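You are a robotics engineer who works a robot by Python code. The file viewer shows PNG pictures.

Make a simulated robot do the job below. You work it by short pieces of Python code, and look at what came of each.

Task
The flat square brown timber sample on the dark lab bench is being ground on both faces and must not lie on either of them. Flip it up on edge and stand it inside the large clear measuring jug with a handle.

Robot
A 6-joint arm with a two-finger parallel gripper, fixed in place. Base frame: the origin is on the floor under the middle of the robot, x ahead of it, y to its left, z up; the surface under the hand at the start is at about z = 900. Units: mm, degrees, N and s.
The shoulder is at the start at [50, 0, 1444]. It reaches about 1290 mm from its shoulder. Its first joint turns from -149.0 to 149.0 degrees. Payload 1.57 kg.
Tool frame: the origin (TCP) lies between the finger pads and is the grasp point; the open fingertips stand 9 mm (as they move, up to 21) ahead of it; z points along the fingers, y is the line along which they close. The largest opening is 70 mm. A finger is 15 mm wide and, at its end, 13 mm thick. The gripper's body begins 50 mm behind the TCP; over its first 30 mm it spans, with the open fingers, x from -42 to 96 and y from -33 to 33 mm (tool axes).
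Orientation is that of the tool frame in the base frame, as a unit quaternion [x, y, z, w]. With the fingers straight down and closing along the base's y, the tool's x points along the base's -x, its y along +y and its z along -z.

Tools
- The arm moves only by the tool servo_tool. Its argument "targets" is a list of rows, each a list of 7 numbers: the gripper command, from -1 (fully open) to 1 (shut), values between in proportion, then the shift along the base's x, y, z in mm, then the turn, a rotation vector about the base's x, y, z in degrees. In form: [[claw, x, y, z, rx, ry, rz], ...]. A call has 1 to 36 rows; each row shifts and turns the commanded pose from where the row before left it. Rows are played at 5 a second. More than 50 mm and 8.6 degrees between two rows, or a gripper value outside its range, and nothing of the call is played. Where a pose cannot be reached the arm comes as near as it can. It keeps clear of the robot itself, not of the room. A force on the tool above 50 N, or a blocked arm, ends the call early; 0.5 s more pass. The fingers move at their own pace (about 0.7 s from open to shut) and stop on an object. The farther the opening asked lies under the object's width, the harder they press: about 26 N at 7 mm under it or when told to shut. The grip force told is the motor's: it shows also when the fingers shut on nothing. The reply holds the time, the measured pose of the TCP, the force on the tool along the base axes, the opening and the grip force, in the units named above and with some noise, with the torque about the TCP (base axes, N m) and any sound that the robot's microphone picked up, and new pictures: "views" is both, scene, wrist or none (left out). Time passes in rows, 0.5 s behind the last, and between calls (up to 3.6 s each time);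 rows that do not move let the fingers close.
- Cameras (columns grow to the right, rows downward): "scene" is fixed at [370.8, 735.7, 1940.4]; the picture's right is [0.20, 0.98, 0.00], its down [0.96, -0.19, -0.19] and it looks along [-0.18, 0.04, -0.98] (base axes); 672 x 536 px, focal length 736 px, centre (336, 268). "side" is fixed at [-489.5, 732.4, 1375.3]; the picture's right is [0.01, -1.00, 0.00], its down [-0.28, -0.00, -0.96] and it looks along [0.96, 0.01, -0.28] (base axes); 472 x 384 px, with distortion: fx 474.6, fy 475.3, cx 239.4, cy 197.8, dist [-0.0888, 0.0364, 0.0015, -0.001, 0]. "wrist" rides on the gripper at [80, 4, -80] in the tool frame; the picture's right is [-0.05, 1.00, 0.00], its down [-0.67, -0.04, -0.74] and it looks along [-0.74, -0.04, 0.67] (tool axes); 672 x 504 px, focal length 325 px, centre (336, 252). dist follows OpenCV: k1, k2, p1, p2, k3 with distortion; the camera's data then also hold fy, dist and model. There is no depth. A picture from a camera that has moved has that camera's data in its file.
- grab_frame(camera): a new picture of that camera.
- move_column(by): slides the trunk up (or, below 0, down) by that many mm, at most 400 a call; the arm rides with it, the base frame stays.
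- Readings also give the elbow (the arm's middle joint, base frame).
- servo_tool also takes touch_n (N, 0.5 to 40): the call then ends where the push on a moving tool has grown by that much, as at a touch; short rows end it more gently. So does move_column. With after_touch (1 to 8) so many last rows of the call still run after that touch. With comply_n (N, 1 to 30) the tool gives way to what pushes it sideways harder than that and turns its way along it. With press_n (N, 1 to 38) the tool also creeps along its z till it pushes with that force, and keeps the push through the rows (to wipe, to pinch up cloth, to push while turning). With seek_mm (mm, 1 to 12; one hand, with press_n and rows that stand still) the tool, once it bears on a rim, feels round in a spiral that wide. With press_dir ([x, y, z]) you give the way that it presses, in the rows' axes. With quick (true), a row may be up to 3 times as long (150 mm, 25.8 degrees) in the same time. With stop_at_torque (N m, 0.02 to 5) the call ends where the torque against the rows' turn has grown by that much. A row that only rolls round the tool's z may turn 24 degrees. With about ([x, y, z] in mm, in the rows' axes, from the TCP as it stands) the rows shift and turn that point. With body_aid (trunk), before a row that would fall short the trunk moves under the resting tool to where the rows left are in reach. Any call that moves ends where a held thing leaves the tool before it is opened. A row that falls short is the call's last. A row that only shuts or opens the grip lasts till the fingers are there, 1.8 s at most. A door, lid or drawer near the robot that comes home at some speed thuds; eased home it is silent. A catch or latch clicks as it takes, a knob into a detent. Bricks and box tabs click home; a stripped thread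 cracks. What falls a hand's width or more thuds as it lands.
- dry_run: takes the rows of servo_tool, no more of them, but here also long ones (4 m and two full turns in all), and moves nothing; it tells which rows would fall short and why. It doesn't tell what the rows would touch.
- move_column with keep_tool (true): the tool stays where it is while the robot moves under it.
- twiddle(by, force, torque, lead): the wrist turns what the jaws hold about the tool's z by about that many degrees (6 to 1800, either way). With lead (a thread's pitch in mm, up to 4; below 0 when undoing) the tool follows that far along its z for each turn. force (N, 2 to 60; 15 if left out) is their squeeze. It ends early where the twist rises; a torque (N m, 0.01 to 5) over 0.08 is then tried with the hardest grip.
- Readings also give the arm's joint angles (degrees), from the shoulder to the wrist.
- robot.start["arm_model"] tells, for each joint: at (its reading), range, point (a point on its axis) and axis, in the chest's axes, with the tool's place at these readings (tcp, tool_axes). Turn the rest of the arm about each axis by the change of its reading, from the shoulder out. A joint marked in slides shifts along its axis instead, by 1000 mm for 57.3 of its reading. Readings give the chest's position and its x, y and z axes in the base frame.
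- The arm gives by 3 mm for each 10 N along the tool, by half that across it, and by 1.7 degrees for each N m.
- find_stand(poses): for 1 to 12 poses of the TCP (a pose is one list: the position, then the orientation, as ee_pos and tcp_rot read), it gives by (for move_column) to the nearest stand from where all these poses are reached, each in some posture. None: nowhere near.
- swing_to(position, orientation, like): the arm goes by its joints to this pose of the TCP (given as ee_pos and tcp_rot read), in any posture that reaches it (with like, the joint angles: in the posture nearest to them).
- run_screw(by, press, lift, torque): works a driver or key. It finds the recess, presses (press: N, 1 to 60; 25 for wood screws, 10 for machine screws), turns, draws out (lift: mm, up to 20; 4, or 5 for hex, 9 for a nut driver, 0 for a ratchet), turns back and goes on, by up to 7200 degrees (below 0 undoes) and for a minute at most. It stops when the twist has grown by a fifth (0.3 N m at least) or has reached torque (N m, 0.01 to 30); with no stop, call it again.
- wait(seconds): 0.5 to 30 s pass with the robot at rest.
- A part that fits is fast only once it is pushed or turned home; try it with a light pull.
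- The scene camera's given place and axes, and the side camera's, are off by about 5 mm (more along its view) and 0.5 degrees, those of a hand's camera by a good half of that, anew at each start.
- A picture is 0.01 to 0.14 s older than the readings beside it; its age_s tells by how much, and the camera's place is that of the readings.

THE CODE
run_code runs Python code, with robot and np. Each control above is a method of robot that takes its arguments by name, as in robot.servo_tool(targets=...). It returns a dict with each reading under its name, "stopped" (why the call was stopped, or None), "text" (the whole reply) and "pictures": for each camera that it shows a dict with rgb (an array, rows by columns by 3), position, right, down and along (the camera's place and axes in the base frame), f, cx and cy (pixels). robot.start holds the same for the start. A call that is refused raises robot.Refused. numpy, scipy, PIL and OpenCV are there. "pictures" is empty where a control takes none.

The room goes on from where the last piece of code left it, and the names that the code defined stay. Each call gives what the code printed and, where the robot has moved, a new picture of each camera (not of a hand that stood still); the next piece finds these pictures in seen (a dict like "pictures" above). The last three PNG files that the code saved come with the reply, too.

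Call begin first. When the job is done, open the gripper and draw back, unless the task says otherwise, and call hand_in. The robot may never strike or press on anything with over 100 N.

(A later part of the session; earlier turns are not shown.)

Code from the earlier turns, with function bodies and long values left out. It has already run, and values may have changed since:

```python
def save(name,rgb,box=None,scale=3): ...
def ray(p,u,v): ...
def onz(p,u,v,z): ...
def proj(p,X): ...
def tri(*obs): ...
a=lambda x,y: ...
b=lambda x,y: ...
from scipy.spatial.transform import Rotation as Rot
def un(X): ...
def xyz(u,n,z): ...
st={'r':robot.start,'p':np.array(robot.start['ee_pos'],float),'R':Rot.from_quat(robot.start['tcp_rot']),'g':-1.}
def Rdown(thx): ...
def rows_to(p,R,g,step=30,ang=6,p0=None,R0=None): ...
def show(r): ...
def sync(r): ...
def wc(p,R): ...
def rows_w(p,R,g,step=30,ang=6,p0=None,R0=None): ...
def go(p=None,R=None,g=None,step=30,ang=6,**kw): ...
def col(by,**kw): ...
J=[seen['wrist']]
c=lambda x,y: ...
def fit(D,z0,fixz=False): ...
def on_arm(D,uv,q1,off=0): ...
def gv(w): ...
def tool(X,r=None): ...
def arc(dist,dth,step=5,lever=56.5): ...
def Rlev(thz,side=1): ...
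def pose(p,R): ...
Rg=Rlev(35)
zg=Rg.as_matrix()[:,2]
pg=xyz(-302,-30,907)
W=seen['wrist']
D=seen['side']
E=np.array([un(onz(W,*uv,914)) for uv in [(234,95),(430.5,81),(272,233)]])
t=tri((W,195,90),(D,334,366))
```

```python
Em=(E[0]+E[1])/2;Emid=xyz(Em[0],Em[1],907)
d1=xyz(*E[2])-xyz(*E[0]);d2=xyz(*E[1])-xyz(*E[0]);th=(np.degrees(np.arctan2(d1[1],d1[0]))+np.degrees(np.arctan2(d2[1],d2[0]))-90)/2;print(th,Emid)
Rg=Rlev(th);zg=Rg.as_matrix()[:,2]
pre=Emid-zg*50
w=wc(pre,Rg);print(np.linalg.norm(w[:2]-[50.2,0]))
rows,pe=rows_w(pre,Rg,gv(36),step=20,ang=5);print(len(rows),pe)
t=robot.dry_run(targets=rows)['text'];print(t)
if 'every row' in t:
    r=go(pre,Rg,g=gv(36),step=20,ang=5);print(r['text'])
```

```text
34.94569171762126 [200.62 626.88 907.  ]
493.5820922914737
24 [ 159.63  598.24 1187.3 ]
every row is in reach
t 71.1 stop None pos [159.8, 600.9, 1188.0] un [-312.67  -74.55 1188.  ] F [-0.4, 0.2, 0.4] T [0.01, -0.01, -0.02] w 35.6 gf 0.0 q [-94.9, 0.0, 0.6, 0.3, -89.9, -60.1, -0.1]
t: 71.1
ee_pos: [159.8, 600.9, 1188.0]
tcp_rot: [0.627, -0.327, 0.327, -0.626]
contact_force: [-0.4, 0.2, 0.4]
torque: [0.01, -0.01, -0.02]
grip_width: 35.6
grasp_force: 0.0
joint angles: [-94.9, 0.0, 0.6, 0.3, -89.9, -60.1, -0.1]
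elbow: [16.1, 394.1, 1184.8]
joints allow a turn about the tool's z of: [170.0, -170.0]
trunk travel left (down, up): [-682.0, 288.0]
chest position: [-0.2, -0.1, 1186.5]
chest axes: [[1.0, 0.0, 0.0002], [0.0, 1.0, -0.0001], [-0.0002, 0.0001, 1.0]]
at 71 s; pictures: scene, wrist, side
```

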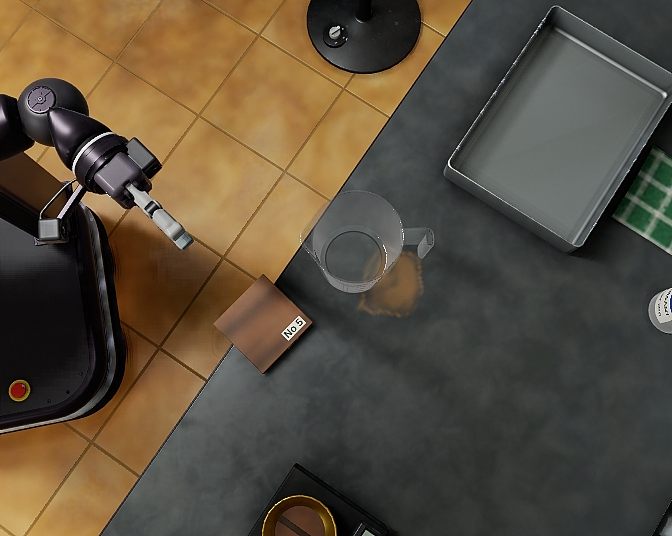

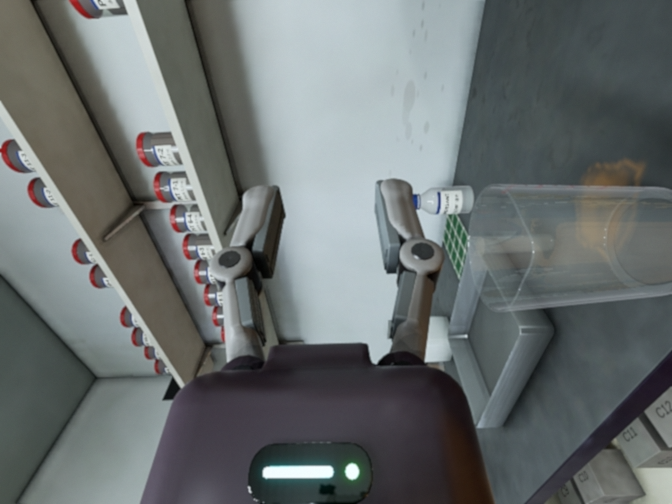

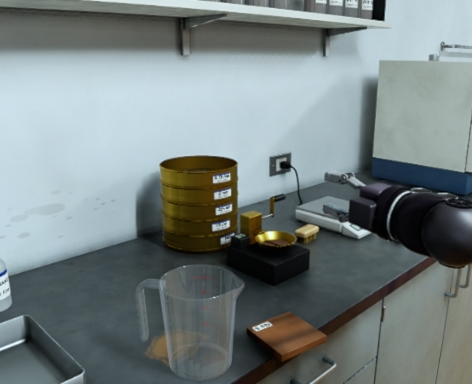

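```python
r=col(-200)
r=col(907-r['ee_pos'][2],touch_n=5)
```

```text
t 73.9 stop None pos [159.7, 600.8, 987.9] un [-312.67  -74.69  987.9 ] F [0.2, 1.0, -0.2] T [0.0, 0.0, 0.02] w 35.6 gf 0.0 q [-94.9, 0.0, 0.6, 0.3, -90.2, -60.1, 0.4]
t 79.4 stop None pos [159.3, 600.8, 907.2] un [-312.95  -74.97  907.2 ] F [-0.7, 0.7, -0.3] T [-0.01, -0.01, -0.03] w 35.6 gf 0.1 q [-95.0, 0.0, 0.6, 0.3, -89.9, -60.1, 0.2]
at 79 s; pictures: scene, wrist, side
```

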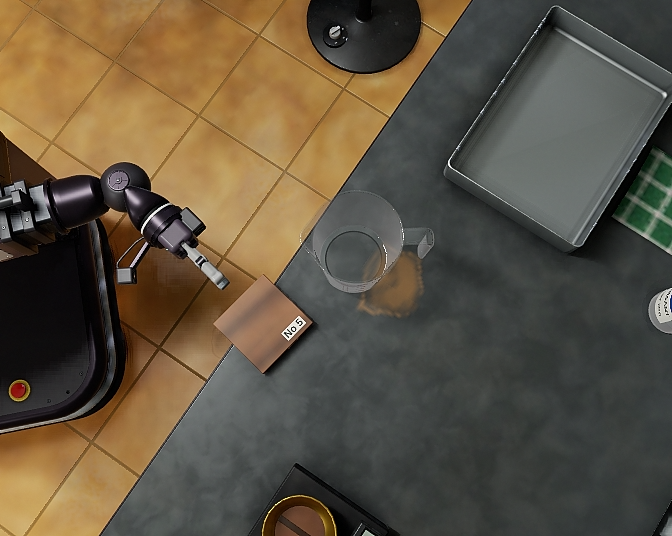

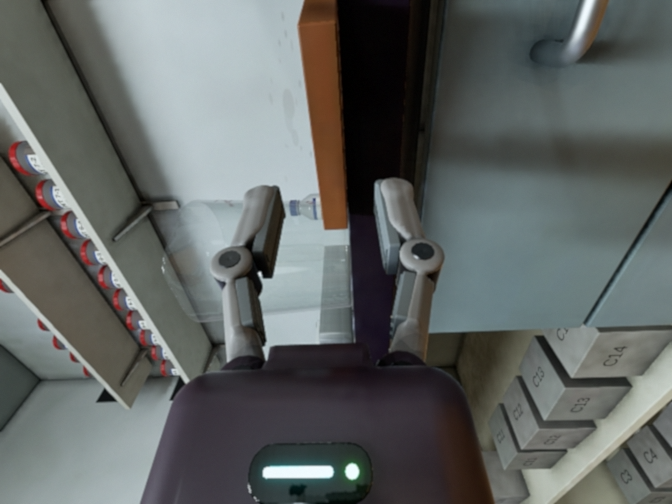

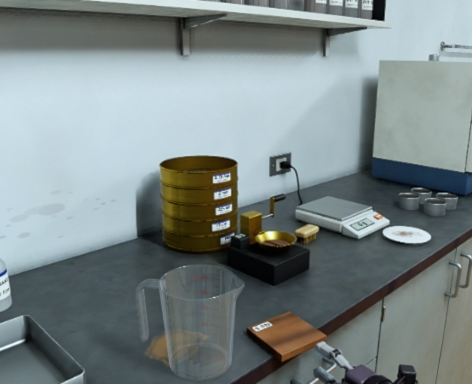

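```python
def onplane(p,u,v,X0,nn):
    o,d=ray(p,u,v);return o+d*((np.array(X0)-o)@nn)/(d@nn)
W=seen['wrist'];Wa=W
for uv in [(324.5,229),(347,228),(299,26),(336,22)]:
    X=onplane(W,*uv,Emid,zg);print(X,tool(X))
r=go(Emid-zg*24,step=5,touch_n=3)
W=robot.grab_frame(camera='wrist')['pictures']['wrist'];Wb=W
save('a.png',W['rgb'],(196,20,476,300),4)
save('b.png',robot.grab_frame(camera='scene')['pictures']['scene']['rgb'],(150,220,330,390),6)
```

```text
[173.5  665.68 916.22] [-45.1   -8.97  48.77]
[173.53 665.65 903.78] [-45.03   3.47  48.79]
[227.79 588.   916.87] [49.67 -9.85 48.82]
[228.02 587.67 904.38] [50.11  2.63 48.84]
t 81.4 stop None pos [181.7, 616.4, 906.2] un [-308.18  -48.09  906.2 ] F [-0.2, -0.5, 0.2] T [-0.01, 0.0, 0.01] w 35.6 gf 0.0 q [-92.4, 0.0, 1.0, 0.7, -90.1, -57.5, 0.3]
at 81 s; pictures: scene, wrist, side, a.png, b.png
```

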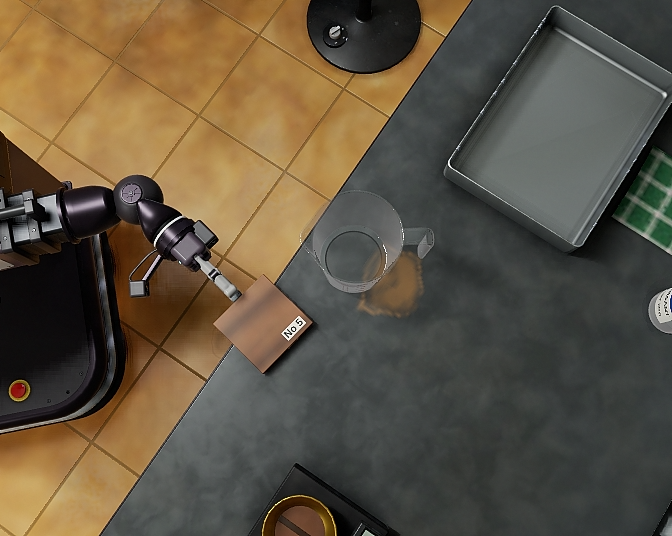

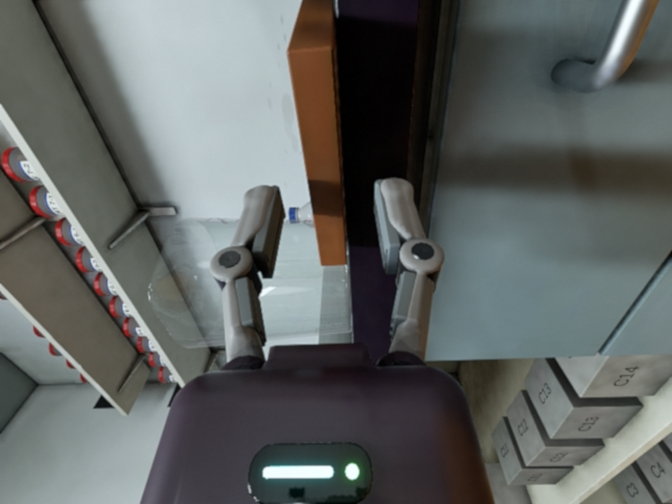

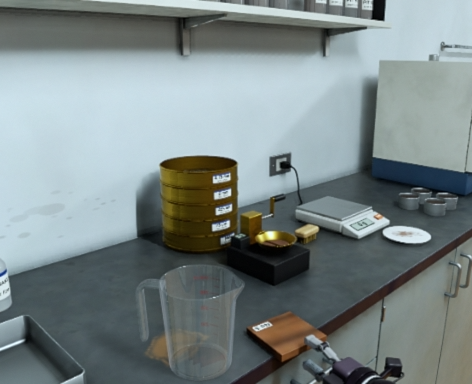

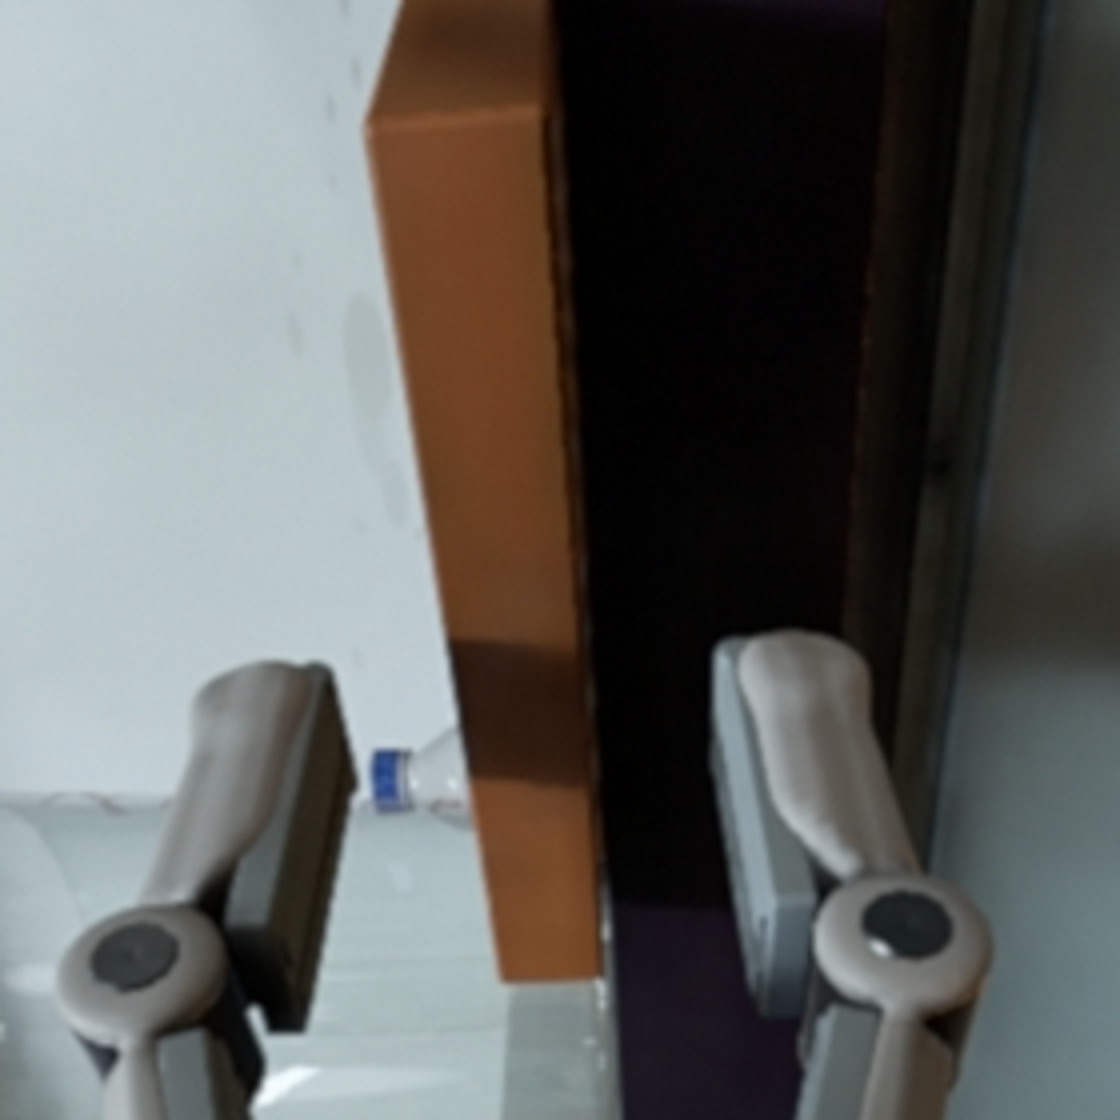

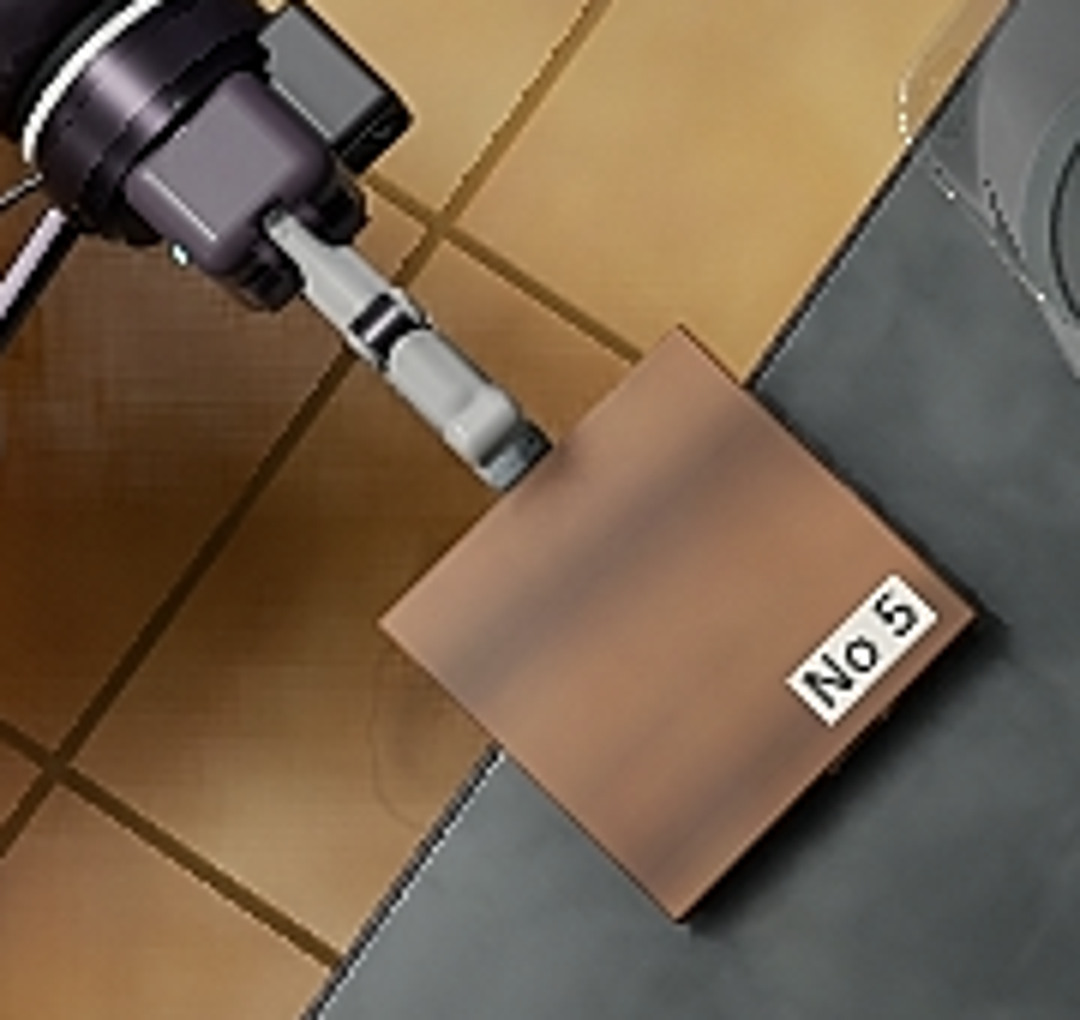

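```python
r=st['r'];Rr=Rot.from_quat(r['tcp_rot']);pp=np.array(r['ee_pos'])
e=lambda x,y:(196+x/4,20+y/4)
print('cam in tool',tool(Wb['position']))
# knuckle discs and pad corners, on planes x=const in the tool frame
xg=Rr.as_matrix()[:,0]
for nm,uv in [('kL',(135,957)),('kR',(906,925)),('tipL',(330,668)),('tipR',(715,645)),('heelL',(304,1028)),('heelR',(762,1015))]:
    x0=-7.5 if 'heel' in nm else 7.5
    print(nm,tool(onplane(Wb,*e(*uv),pp+xg*x0,xg)))
for uv in [(500,981),(598,976),(366,128),(542,110),(556,108)]:
    X=onplane(Wb,*e(*uv),Emid,zg);print(X,tool(X))
print(tri((Wa,324.5,229),(Wb,*e(500,981))),tri((Wa,299,26),(Wb,*e(366,128))))
Sx=seen['scene'];f=lambda x,y:(150+x/6,220+y/6)
Q=np.array([onz(Sx,*f(*uv),915) for uv in [(680,324),(378,624),(681,922),(975,615)]]);print([tool(q) for q in Q],[np.linalg.norm(Q[i]-Q[i-1]) for i in range(4)])
print('finger top',tool(onz(Sx,*f(497,432),906+28)),'knuckle',tool(onz(Sx,*f(386,327),906+40)))
```

```text
cam in tool [ 80.33   4.7  -81.67]
kL [  7.5  -31.63 -17.68]
kR [  7.5   26.31 -17.1 ]
tipL [  7.5  -21.01  17.43]
tipR [ 7.5  14.93 18.42]
heelL [ -7.5  -22.34 -13.3 ]
heelR [ -7.5   16.97 -13.45]
[174.19 664.71 916.15] [-43.95  -9.76  21.5 ]
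[174.37 664.45 903.92] [-43.59   2.47  21.48]
[228.35 587.19 916.91] [ 50.61 -10.87  21.55]
[228.59 586.86 904.43] [51.07  1.61 21.54]
[228.63 586.8  903.44] [51.14  2.59 21.54]
(array([174.8, 672.1, 916.8]), [0.1, 0.1]) (array([234.9, 595.6, 918.2]), [0.3, 0.3])
[array([-52.06,  -8.58,  21.15]), array([46.95, -8.95, 20.39]), array([ 46.94,  -8.84, 119.81]), array([-50.72,  -8.46, 119.33])] [np.float64(98.19632028590104), np.float64(99.01370661733839), np.float64(99.42416610632051), np.float64(97.65544148203514)]
finger top [ -3.87 -27.77  12.28] knuckle [ -3.3  -39.81 -20.77]
at 81 s; pictures: none, as the robot has not moved
```

```python
r=col(1.5)
r=go(st['p']+zg*25+Rg.as_matrix()[:,0]*1.5,step=3,touch_n=3)
if not r['stopped']:
    rows=[[gv(w),0,0,0,0,0,0] for w in (30,25,20,16,12,8,4,0,0,0)]
    r=robot.servo_tool(targets=rows);st['r']=r;st['g']=1.;show(r)
save('b.png',robot.grab_frame(camera='scene')['pictures']['scene']['rgb'],(150,220,330,390),6)
```

```text
t 82.0 stop None pos [181.4, 616.0, 908.2] un [-308.11  -48.59  908.2 ] F [-0.6, 0.1, -1.2] T [0.03, 0.0, -0.04] w 35.6 gf 0.0 q [-92.4, 0.0, 1.0, 0.7, -90.2, -57.6, 0.3]
t 84.3 stop None pos [202.5, 630.3, 907.4] un [-303.33  -23.55  907.4 ] F [-0.1, 0.5, 0.0] T [0.0, 0.01, 0.0] w 35.6 gf 0.0 q [-89.9, 0.0, 1.4, 1.1, -90.1, -55.1, 0.3]
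t 86.9 stop None pos [202.4, 630.3, 907.2] un [-303.4   -23.62  907.2 ] F [0.8, 0.2, 0.9] T [0.02, 0.0, -0.02] w 14.0 gf 20.0 q [-90.0, 0.0, 1.4, 1.1, -90.0, -55.1, 0.2]
at 87 s; pictures: scene, wrist, side, b.png
```

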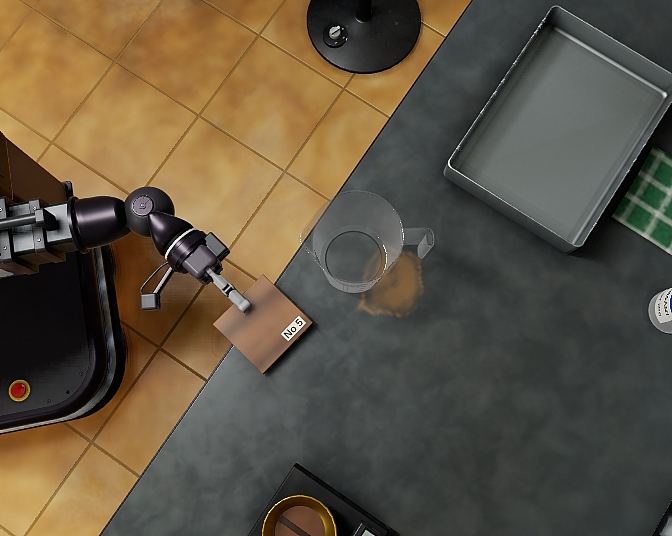

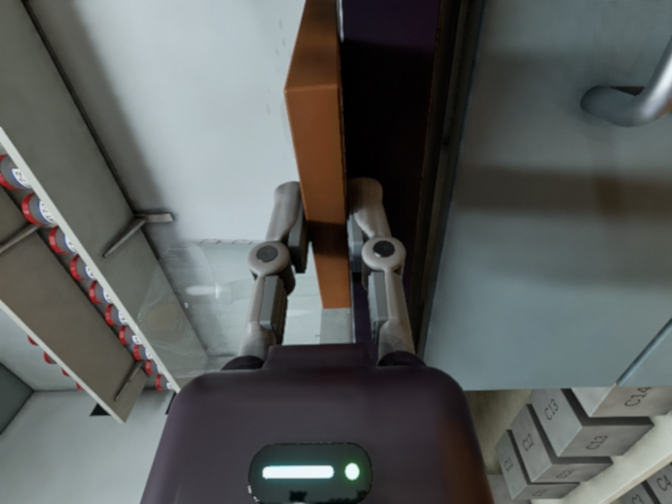

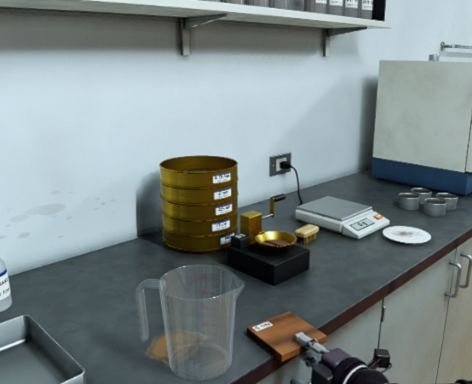

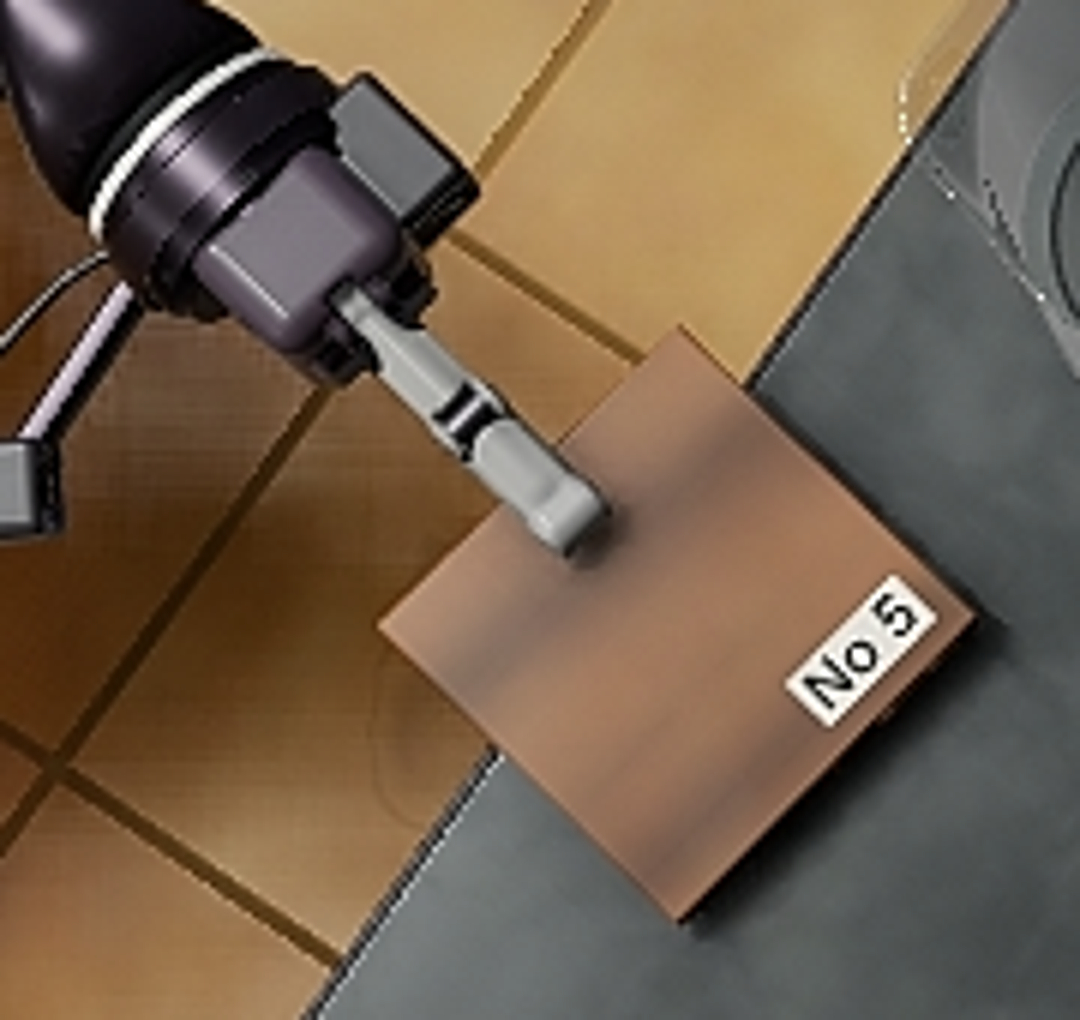

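```python
W1=seen['wrist']
r=robot.servo_tool(targets=[[1,0,0,0,0,0,0]]*3);show(r)
r=col(15,touch_n=10)
r=robot.wait(seconds=1.5);show(r)
```

```text
t 87.6 stop None pos [202.4, 630.3, 907.2] un [-303.4   -23.62  907.2 ] F [0.6, -0.2, 1.5] T [-0.01, -0.03, 0.0] w 14.0 gf 19.7 q [-90.0, 0.0, 1.4, 1.1, -90.0, -55.1, 0.2]
t 89.1 stop None pos [202.3, 631.1, 921.0] un [-304.04  -23.13  921.  ] F [0.0, -0.4, -0.6] T [-0.04, 0.01, 0.02] w 14.0 gf 19.5 q [-90.0, 0.0, 1.4, 1.1, -90.1, -55.1, 0.3]
t 90.6 stop None pos [202.4, 631.0, 921.0] un [-303.9   -23.13  921.  ] F [0.5, -0.1, -2.3] T [-0.03, -0.01, 0.01] w 14.0 gf 20.2 q [-90.0, 0.0, 1.4, 1.1, -90.1, -55.1, 0.3]
at 91 s; pictures: scene, wrist, side
```

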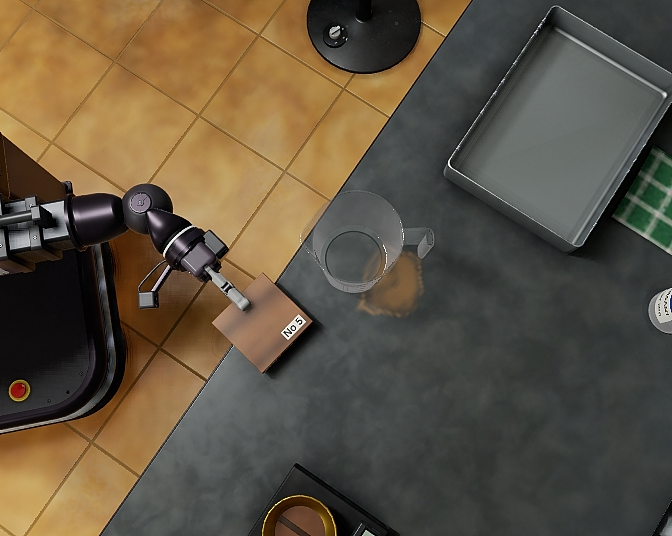

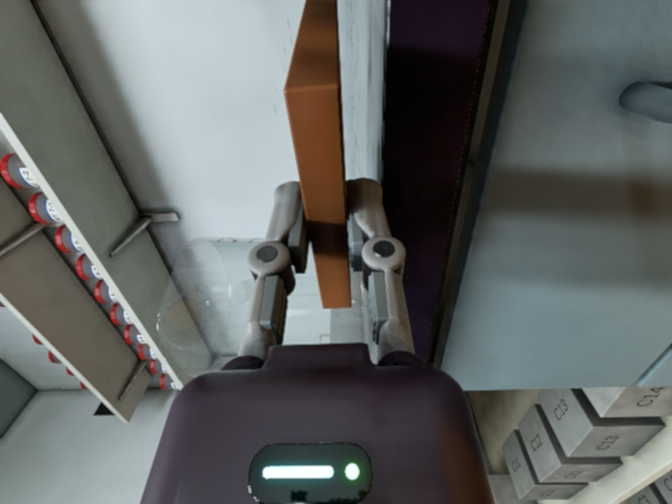

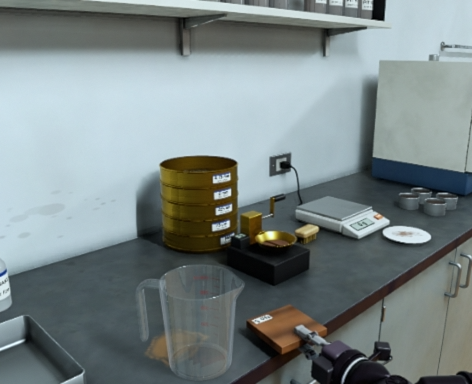

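```python
r=col(170);r=col(170)
rows,pe=rows_w(xyz(-285,70,0),Rdown(th-90),1,step=12,ang=3);print(len(rows),pe)
t=robot.dry_run(targets=rows)['text'];print(t)
if 'every row' in t:
    r=go(xyz(-285,70,0),Rdown(th-90),step=12,ang=3)
    r=go(None,Rdown(265),ang=3)
```

```text
t 92.9 stop None pos [203.2, 630.2, 1092.5] un [-302.77  -23.12 1092.5 ] F [0.1, 1.5, -0.7] T [0.0, 0.08, 0.01] w 14.0 gf 20.0 q [-90.0, 0.0, 1.4, 1.1, -89.8, -55.1, 0.1]
t 95.3 stop None pos [202.5, 630.2, 1261.4] un [-303.26  -23.62 1261.4 ] F [0.0, 0.0, -1.5] T [-0.05, 0.07, -0.05] w 14.0 gf 19.8 q [-90.0, 0.0, 1.4, 1.1, -90.0, -55.1, 0.2]
31 [ 281.69  683.37 1075.4 ]
every row is in reach
t 98.3 stop stopped in row 13: the held thing left the tool; the commanded pose is now the measured one pos [262.9, 674.1, 1160.7] un [-291.7    50.15 1160.7 ] F [0.8, -0.9, -0.2] T [0.0, 0.01, -0.02] w 0.0 gf 21.0 q [-81.7, 0.0, 3.3, 3.0, -48.7, -54.7, -26.6]
t 103.3 stop None pos [263.3, 672.2, 1075.3] un [-290.07   49.09 1075.3 ] F [0.4, -0.5, 1.3] T [-0.01, -0.01, 0.01] w 0.0 gf 22.0 q [-72.3, 0.0, 6.6, 6.4, 0.2, -90.1, -12.4]
at 103 s; pictures: scene, wrist, side
```

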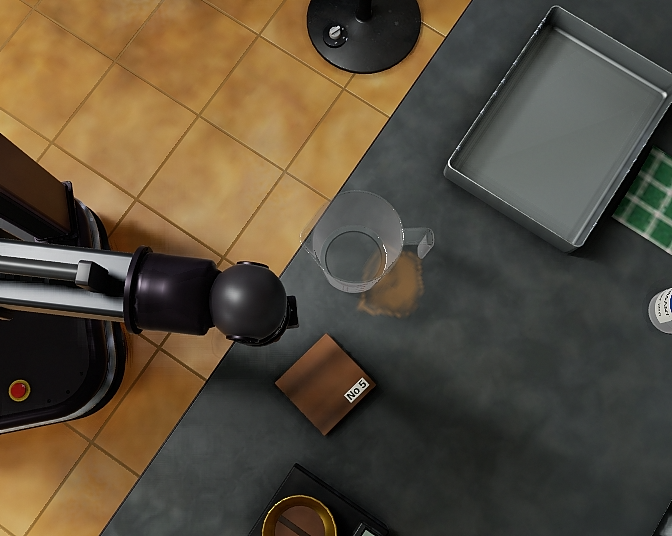

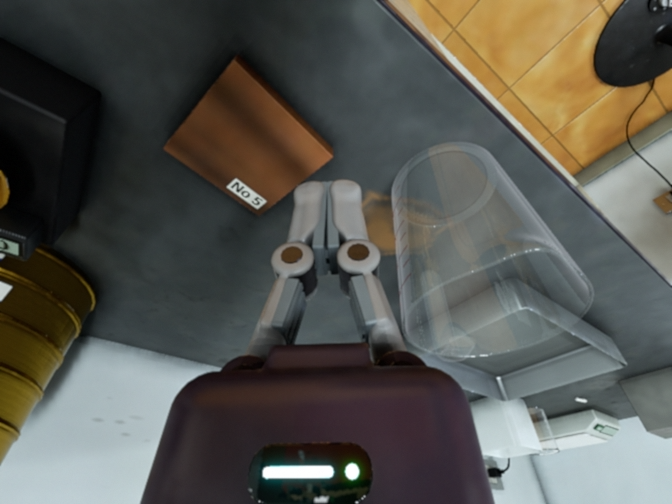

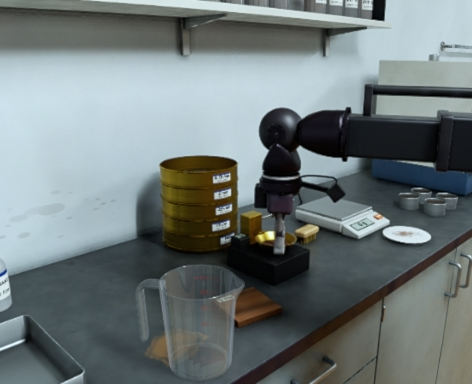

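```python
print(st['r']['text'])
W=seen['wrist'];Sx=seen['scene']
save('a.png',W['rgb'],(140,30,400,300),4)
save('b.png',Sx['rgb'],(240,170,460,470),4)
save('c.png',W1['rgb'],(226,60,426,360),4)
E=np.array([un(onz(W,*uv,914)) for uv in [(234,59),(163,149),(257,213),(333.5,156)]]);print(E,[np.linalg.norm(E[i]-E[i-1]) for i in range(4)],E.mean(0))
E2=np.array([un(onz(Sx,*uv,914)) for uv in [(275,383),(327,436),(376,386),(326,333)]]);print(E2,E2.mean(0))
```

```text
t: 103.3
ee_pos: [263.3, 672.2, 1075.3]
tcp_rot: [-0.674, 0.739, 0.001, -0.003]
contact_force: [0.4, -0.5, 1.3]
torque: [-0.01, -0.01, 0.01]
grip_width: 0.0
grasp_force: 22.0
joint angles: [-72.3, 0.0, 6.6, 6.4, 0.2, -90.1, -12.4]
elbow: [238.1, 575.5, 1260.6]
joints allow a turn about the tool's z of: [180.0, -160.0]
trunk travel left (down, up): [-756.0, 214.0]
chest position: [0.0, -0.3, 1261.4]
chest axes: [[1.0, 0.0, 0.0002], [0.0, 1.0, -0.0001], [-0.0002, 0.0001, 1.0]]
[[-234.31   87.16  914.  ]
 [-214.83  184.71  914.  ]
 [-308.31  202.03  914.  ]
 [-331.26  106.42  914.  ]] [np.float64(98.84992908391328), np.float64(99.4754422732359), np.float64(95.06912773925713), np.float64(98.32795247633864)] [-272.18  145.08  914.  ]
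[[-239.43   82.07  914.  ]
 [-220.09  181.37  914.  ]
 [-313.34  200.02  914.  ]
 [-335.72  102.04  914.  ]] [-277.14  141.38  914.  ]
at 103 s; pictures: a.png, b.png, c.png
```

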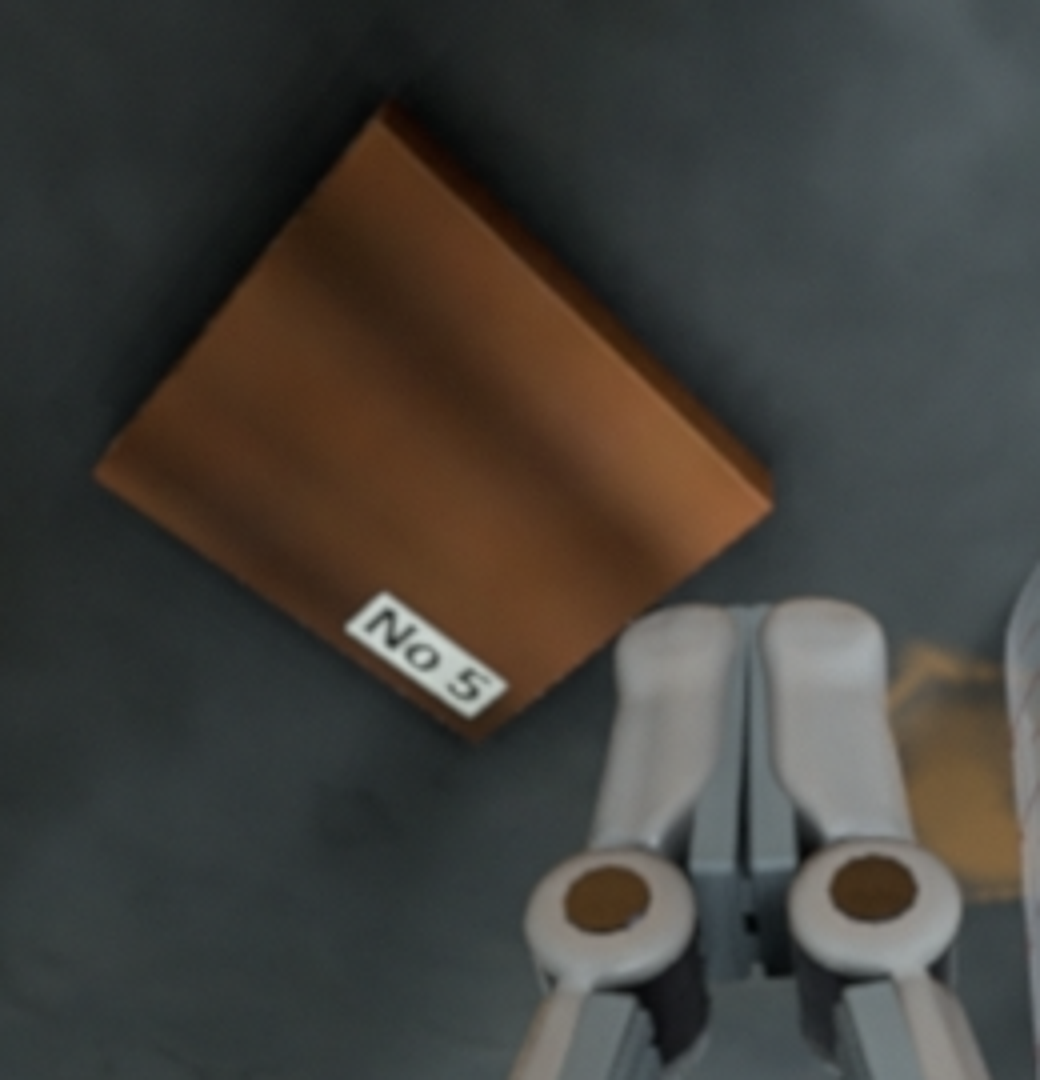

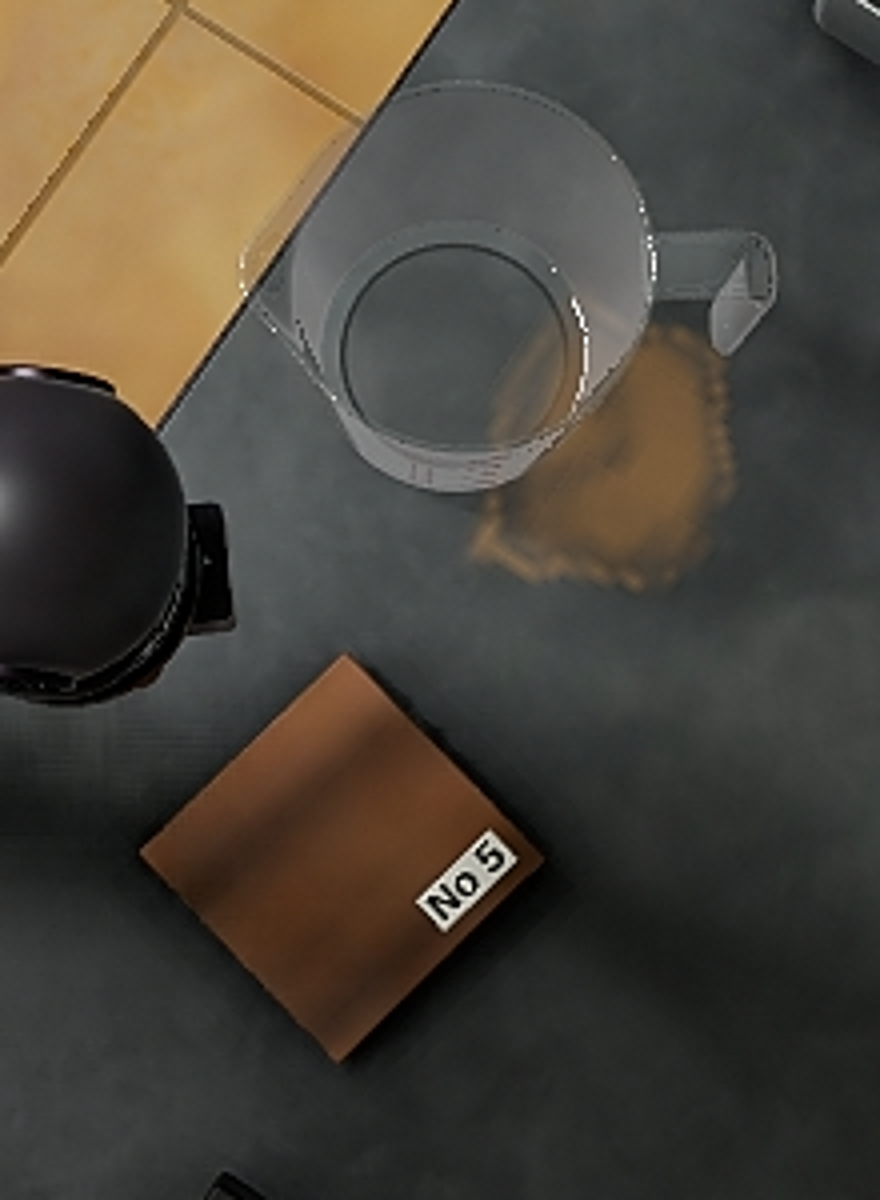

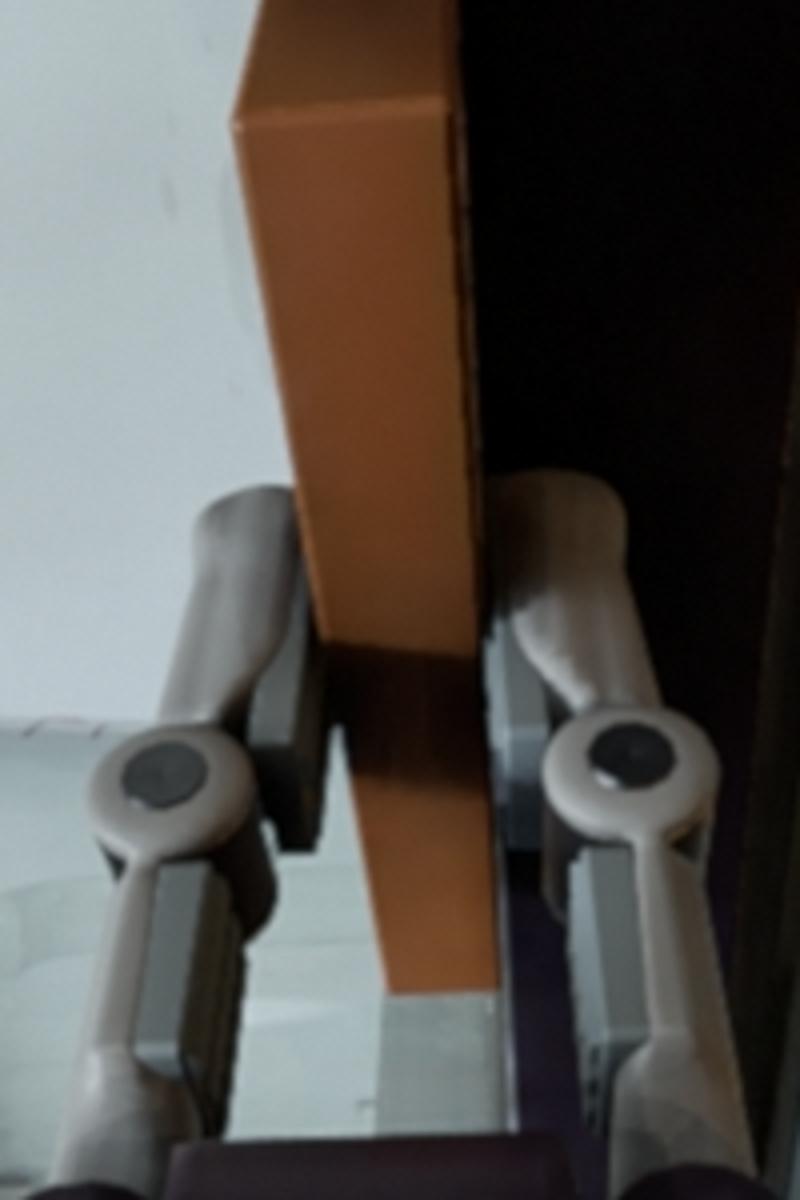

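```python
sync(st['r'])
th2=32.7
Cc=xyz(-274,143,0);dz=np.array([np.cos(np.radians(th2)),np.sin(np.radians(th2)),0])
r=go(Cc+dz*(48.8+24),Rdown(th2+180),g=gv(50))
r=col(-95)
```

```text
t 105.5 stop None pos [403.0, 766.9, 1074.3] un [-258.49  214.88 1074.3 ] F [0.1, 0.5, 0.1] T [0.01, 0.05, -0.01] w 49.5 gf 0.0 q [-65.4, 0.0, 10.6, 10.3, -0.4, -90.0, 32.6]
t 107.1 stop None pos [403.0, 765.8, 980.9] un [-257.71  214.1   980.9 ] F [-0.2, 0.2, 0.2] T [0.02, 0.0, -0.03] w 49.5 gf 0.1 q [-65.4, 0.0, 10.6, 10.3, -0.4, -90.0, 32.5]
at 107 s; pictures: scene, wrist, side
```

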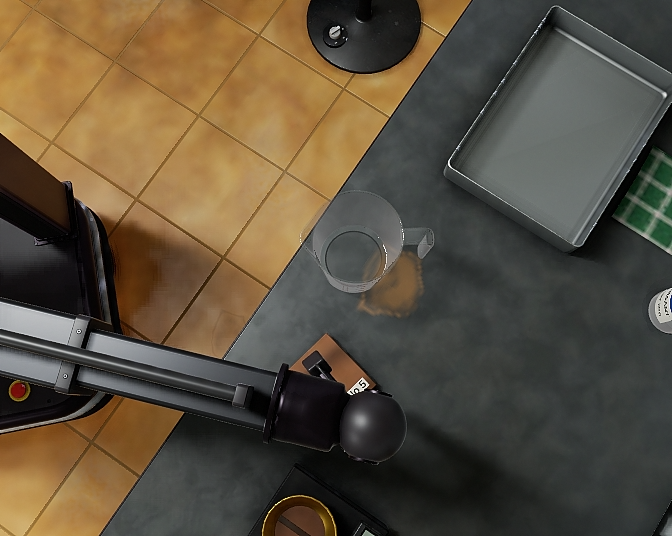

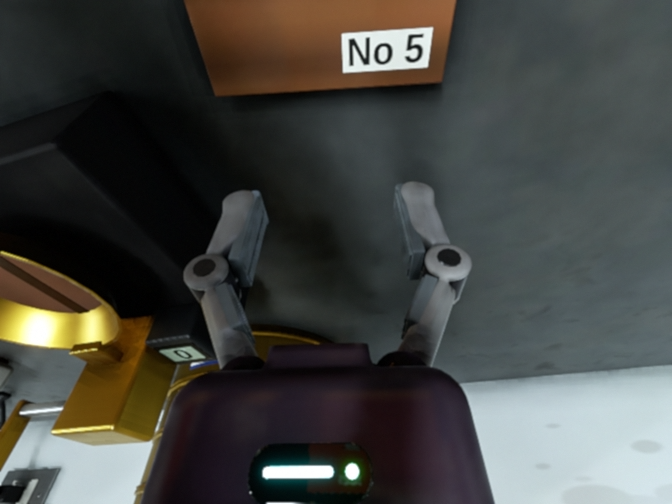

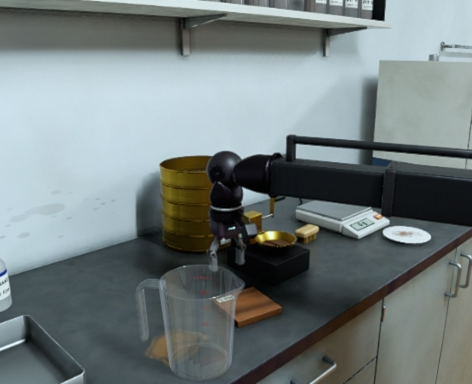

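```python
W=seen['wrist']
E=[tool(onz(W,*uv,914)) for uv in [(215,96),(443,83)]];print(E)
r=col(-(st['r']['ee_pos'][2]-920.5),touch_n=3)
if not r['stopped']:
    r=arc(110,0)
    d=(un(r['ee_pos'])[1]-72)/np.cos(np.radians(12.3));print(d)
    r=arc(d,0,step=2.5)
    r=go(st['p']-st['R'].as_matrix()[:,0]*8,step=4)
    r=col(80)
    r=go(st['p']+st['R'].as_matrix()[:,0]*100)
```

```text
[array([ 23.14, -50.97,  67.09]), array([23.39, 48.75, 66.6 ])]
t 111.3 stop None pos [401.7, 767.3, 919.3] un [-259.69  214.24  919.3 ] F [0.1, 0.0, 0.6] T [0.02, -0.01, -0.02] w 49.5 gf 0.1 q [-65.4, 0.0, 10.5, 10.3, -0.4, -90.0, 32.5]
t 116.2 stop None pos [310.2, 707.2, 919.1] un [-281.74  107.01  919.1 ] F [0.2, 0.1, -0.7] T [-0.01, 0.03, -0.01] w 49.5 gf 0.7 q [-69.9, 0.0, 8.0, 7.7, -0.4, -90.0, 36.9]
35.83523727574511
t 119.5 stop None pos [280.2, 690.0, 919.8] un [-290.74   73.62  919.8 ] F [0.0, 0.3, -0.9] T [0.01, 0.03, -0.04] w 49.5 gf 0.0 q [-71.6, 0.0, 7.2, 7.0, -0.4, -90.0, 38.6]
t 120.4 stop None pos [286.6, 692.5, 919.2] un [-287.99   79.92  919.2 ] F [0.4, -0.1, -0.9] T [-0.02, 0.01, -0.03] w 49.5 gf 0.0 q [-71.2, 0.0, 7.3, 7.1, -0.4, -90.0, 38.3]
t 121.9 stop None pos [287.4, 693.4, 999.4] un [-288.07   81.12  999.4 ] F [-0.1, 0.3, 0.0] T [-0.01, 0.0, 0.03] w 49.5 gf 0.1 q [-71.2, 0.0, 7.3, 7.1, -0.4, -90.0, 38.3]
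t 123.3 stop None pos [202.3, 639.7, 999.0] un [-310.13  -17.05  999.  ] F [-0.7, -1.1, 0.1] T [0.04, 0.0, 0.01] w 49.5 gf 0.0 q [-76.7, 0.0, 5.2, 5.0, -0.4, -90.0, 43.8]
at 123 s; pictures: scene, wrist, side
```

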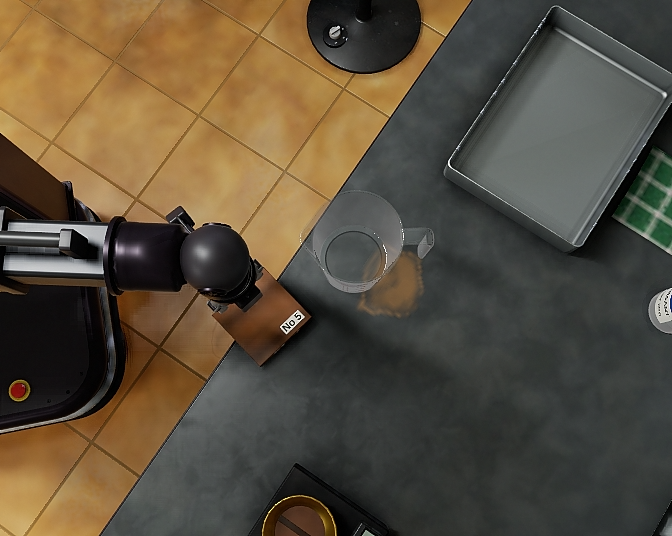

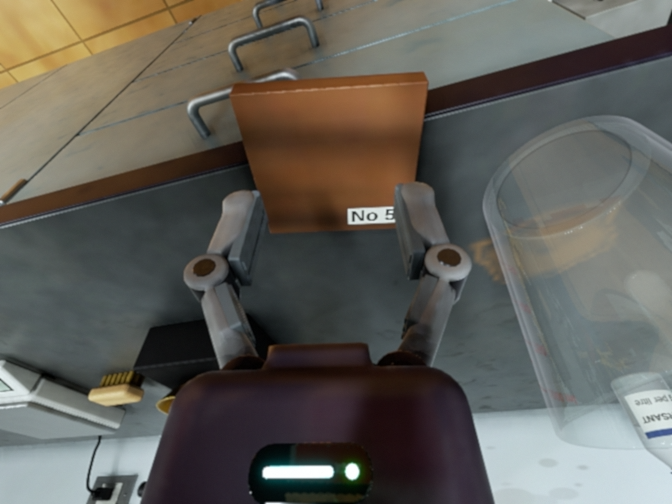

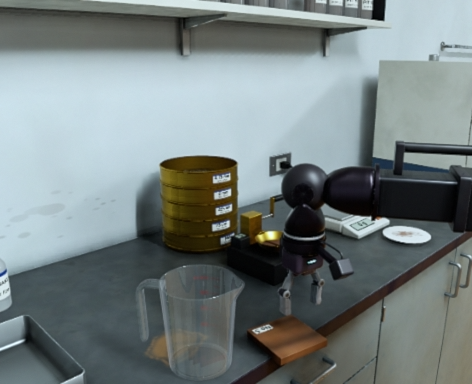

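```python
W=seen['wrist']
E=np.array([un(onz(W,*uv,914)) for uv in [(230.5,94),(428,81),(269,234)]]);print(E,np.linalg.norm(E[0]-E[1]),np.linalg.norm(E[0]-E[2]))
print('edge',[un(onz(W,*uv,900)) for uv in [(100,203),(245,166),(428,119),(600,76)]])
Em=(E[0]+E[1])/2;Emid=xyz(Em[0],Em[1],907)
d1=xyz(*E[2])-xyz(*E[0]);d2=xyz(*E[1])-xyz(*E[0]);th=(np.degrees(np.arctan2(d1[1],d1[0]))+np.degrees(np.arctan2(d2[1],d2[0]))-90)/2;print(th,Emid)
Rg=Rlev(th);zg=Rg.as_matrix()[:,2];xg=Rg.as_matrix()[:,0]
pre=Emid-zg*48
w=wc(pre,Rg);print(np.linalg.norm(w[:2]-[50.2,0]))
rows,pe=rows_w(pre,Rg,gv(36),step=20,ang=5)
t=robot.dry_run(targets=rows)['text'];print(t)
if 'every row' in t:
    r=go(pre,Rg,g=gv(36),step=20,ang=5)
    r=col(-200)
    r=col(907.5-r['ee_pos'][2],touch_n=5)
    r=go(Emid-zg*24,step=5,touch_n=3)
    Wb=robot.grab_frame(camera='wrist')['pictures']['wrist']
    save('a.png',Wb['rgb'],(196,20,476,300),4)
    save('b.png',robot.grab_frame(camera='scene')['pictures']['scene']['rgb'],(150,220,330,390),6)
```

```text
[[-262.87  -43.49  914.  ]
 [-357.47  -24.5   914.  ]
 [-241.1    52.34  914.  ]] 96.48727357332199 98.27354320655692
edge [array([-129.76,    5.11,  900.  ]), array([-243.81,    3.82,  900.  ]), array([-358.53,    2.34,  900.  ]), array([-445.03,    1.86,  900.  ])]
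32.84338024625019 [190.28 627.76 907.  ]
504.0338066517318
every row is in reach
t 128.7 stop None pos [148.7, 603.4, 1186.0] un [-322.27  -80.64 1186.  ] F [0.2, -0.5, 0.2] T [0.03, -0.01, -0.02] w 35.7 gf 0.0 q [-96.4, 0.0, 0.8, 0.6, -89.9, -63.0, -0.3]
t 131.6 stop None pos [150.4, 604.0, 986.0] un [-321.5   -79.01  986.  ] F [-0.2, -0.5, -0.7] T [0.02, -0.03, -0.01] w 35.7 gf 0.1 q [-96.3, 0.0, 0.8, 0.6, -89.7, -62.9, -0.3]
t 137.0 stop None pos [150.5, 603.1, 907.5] un [-320.79  -79.58  907.5 ] F [0.4, 1.2, 0.1] T [-0.02, -0.02, -0.01] w 35.7 gf 0.0 q [-96.3, 0.0, 0.8, 0.6, -89.7, -62.9, -0.3]
t 138.4 stop None pos [170.6, 616.3, 907.8] un [-315.94  -56.02  907.8 ] F [-0.1, 0.2, -0.9] T [-0.03, -0.01, -0.01] w 35.7 gf 0.0 q [-93.8, 0.0, 1.1, 0.9, -89.7, -60.5, -0.3]
at 138 s; pictures: scene, wrist, side, a.png, b.png
```

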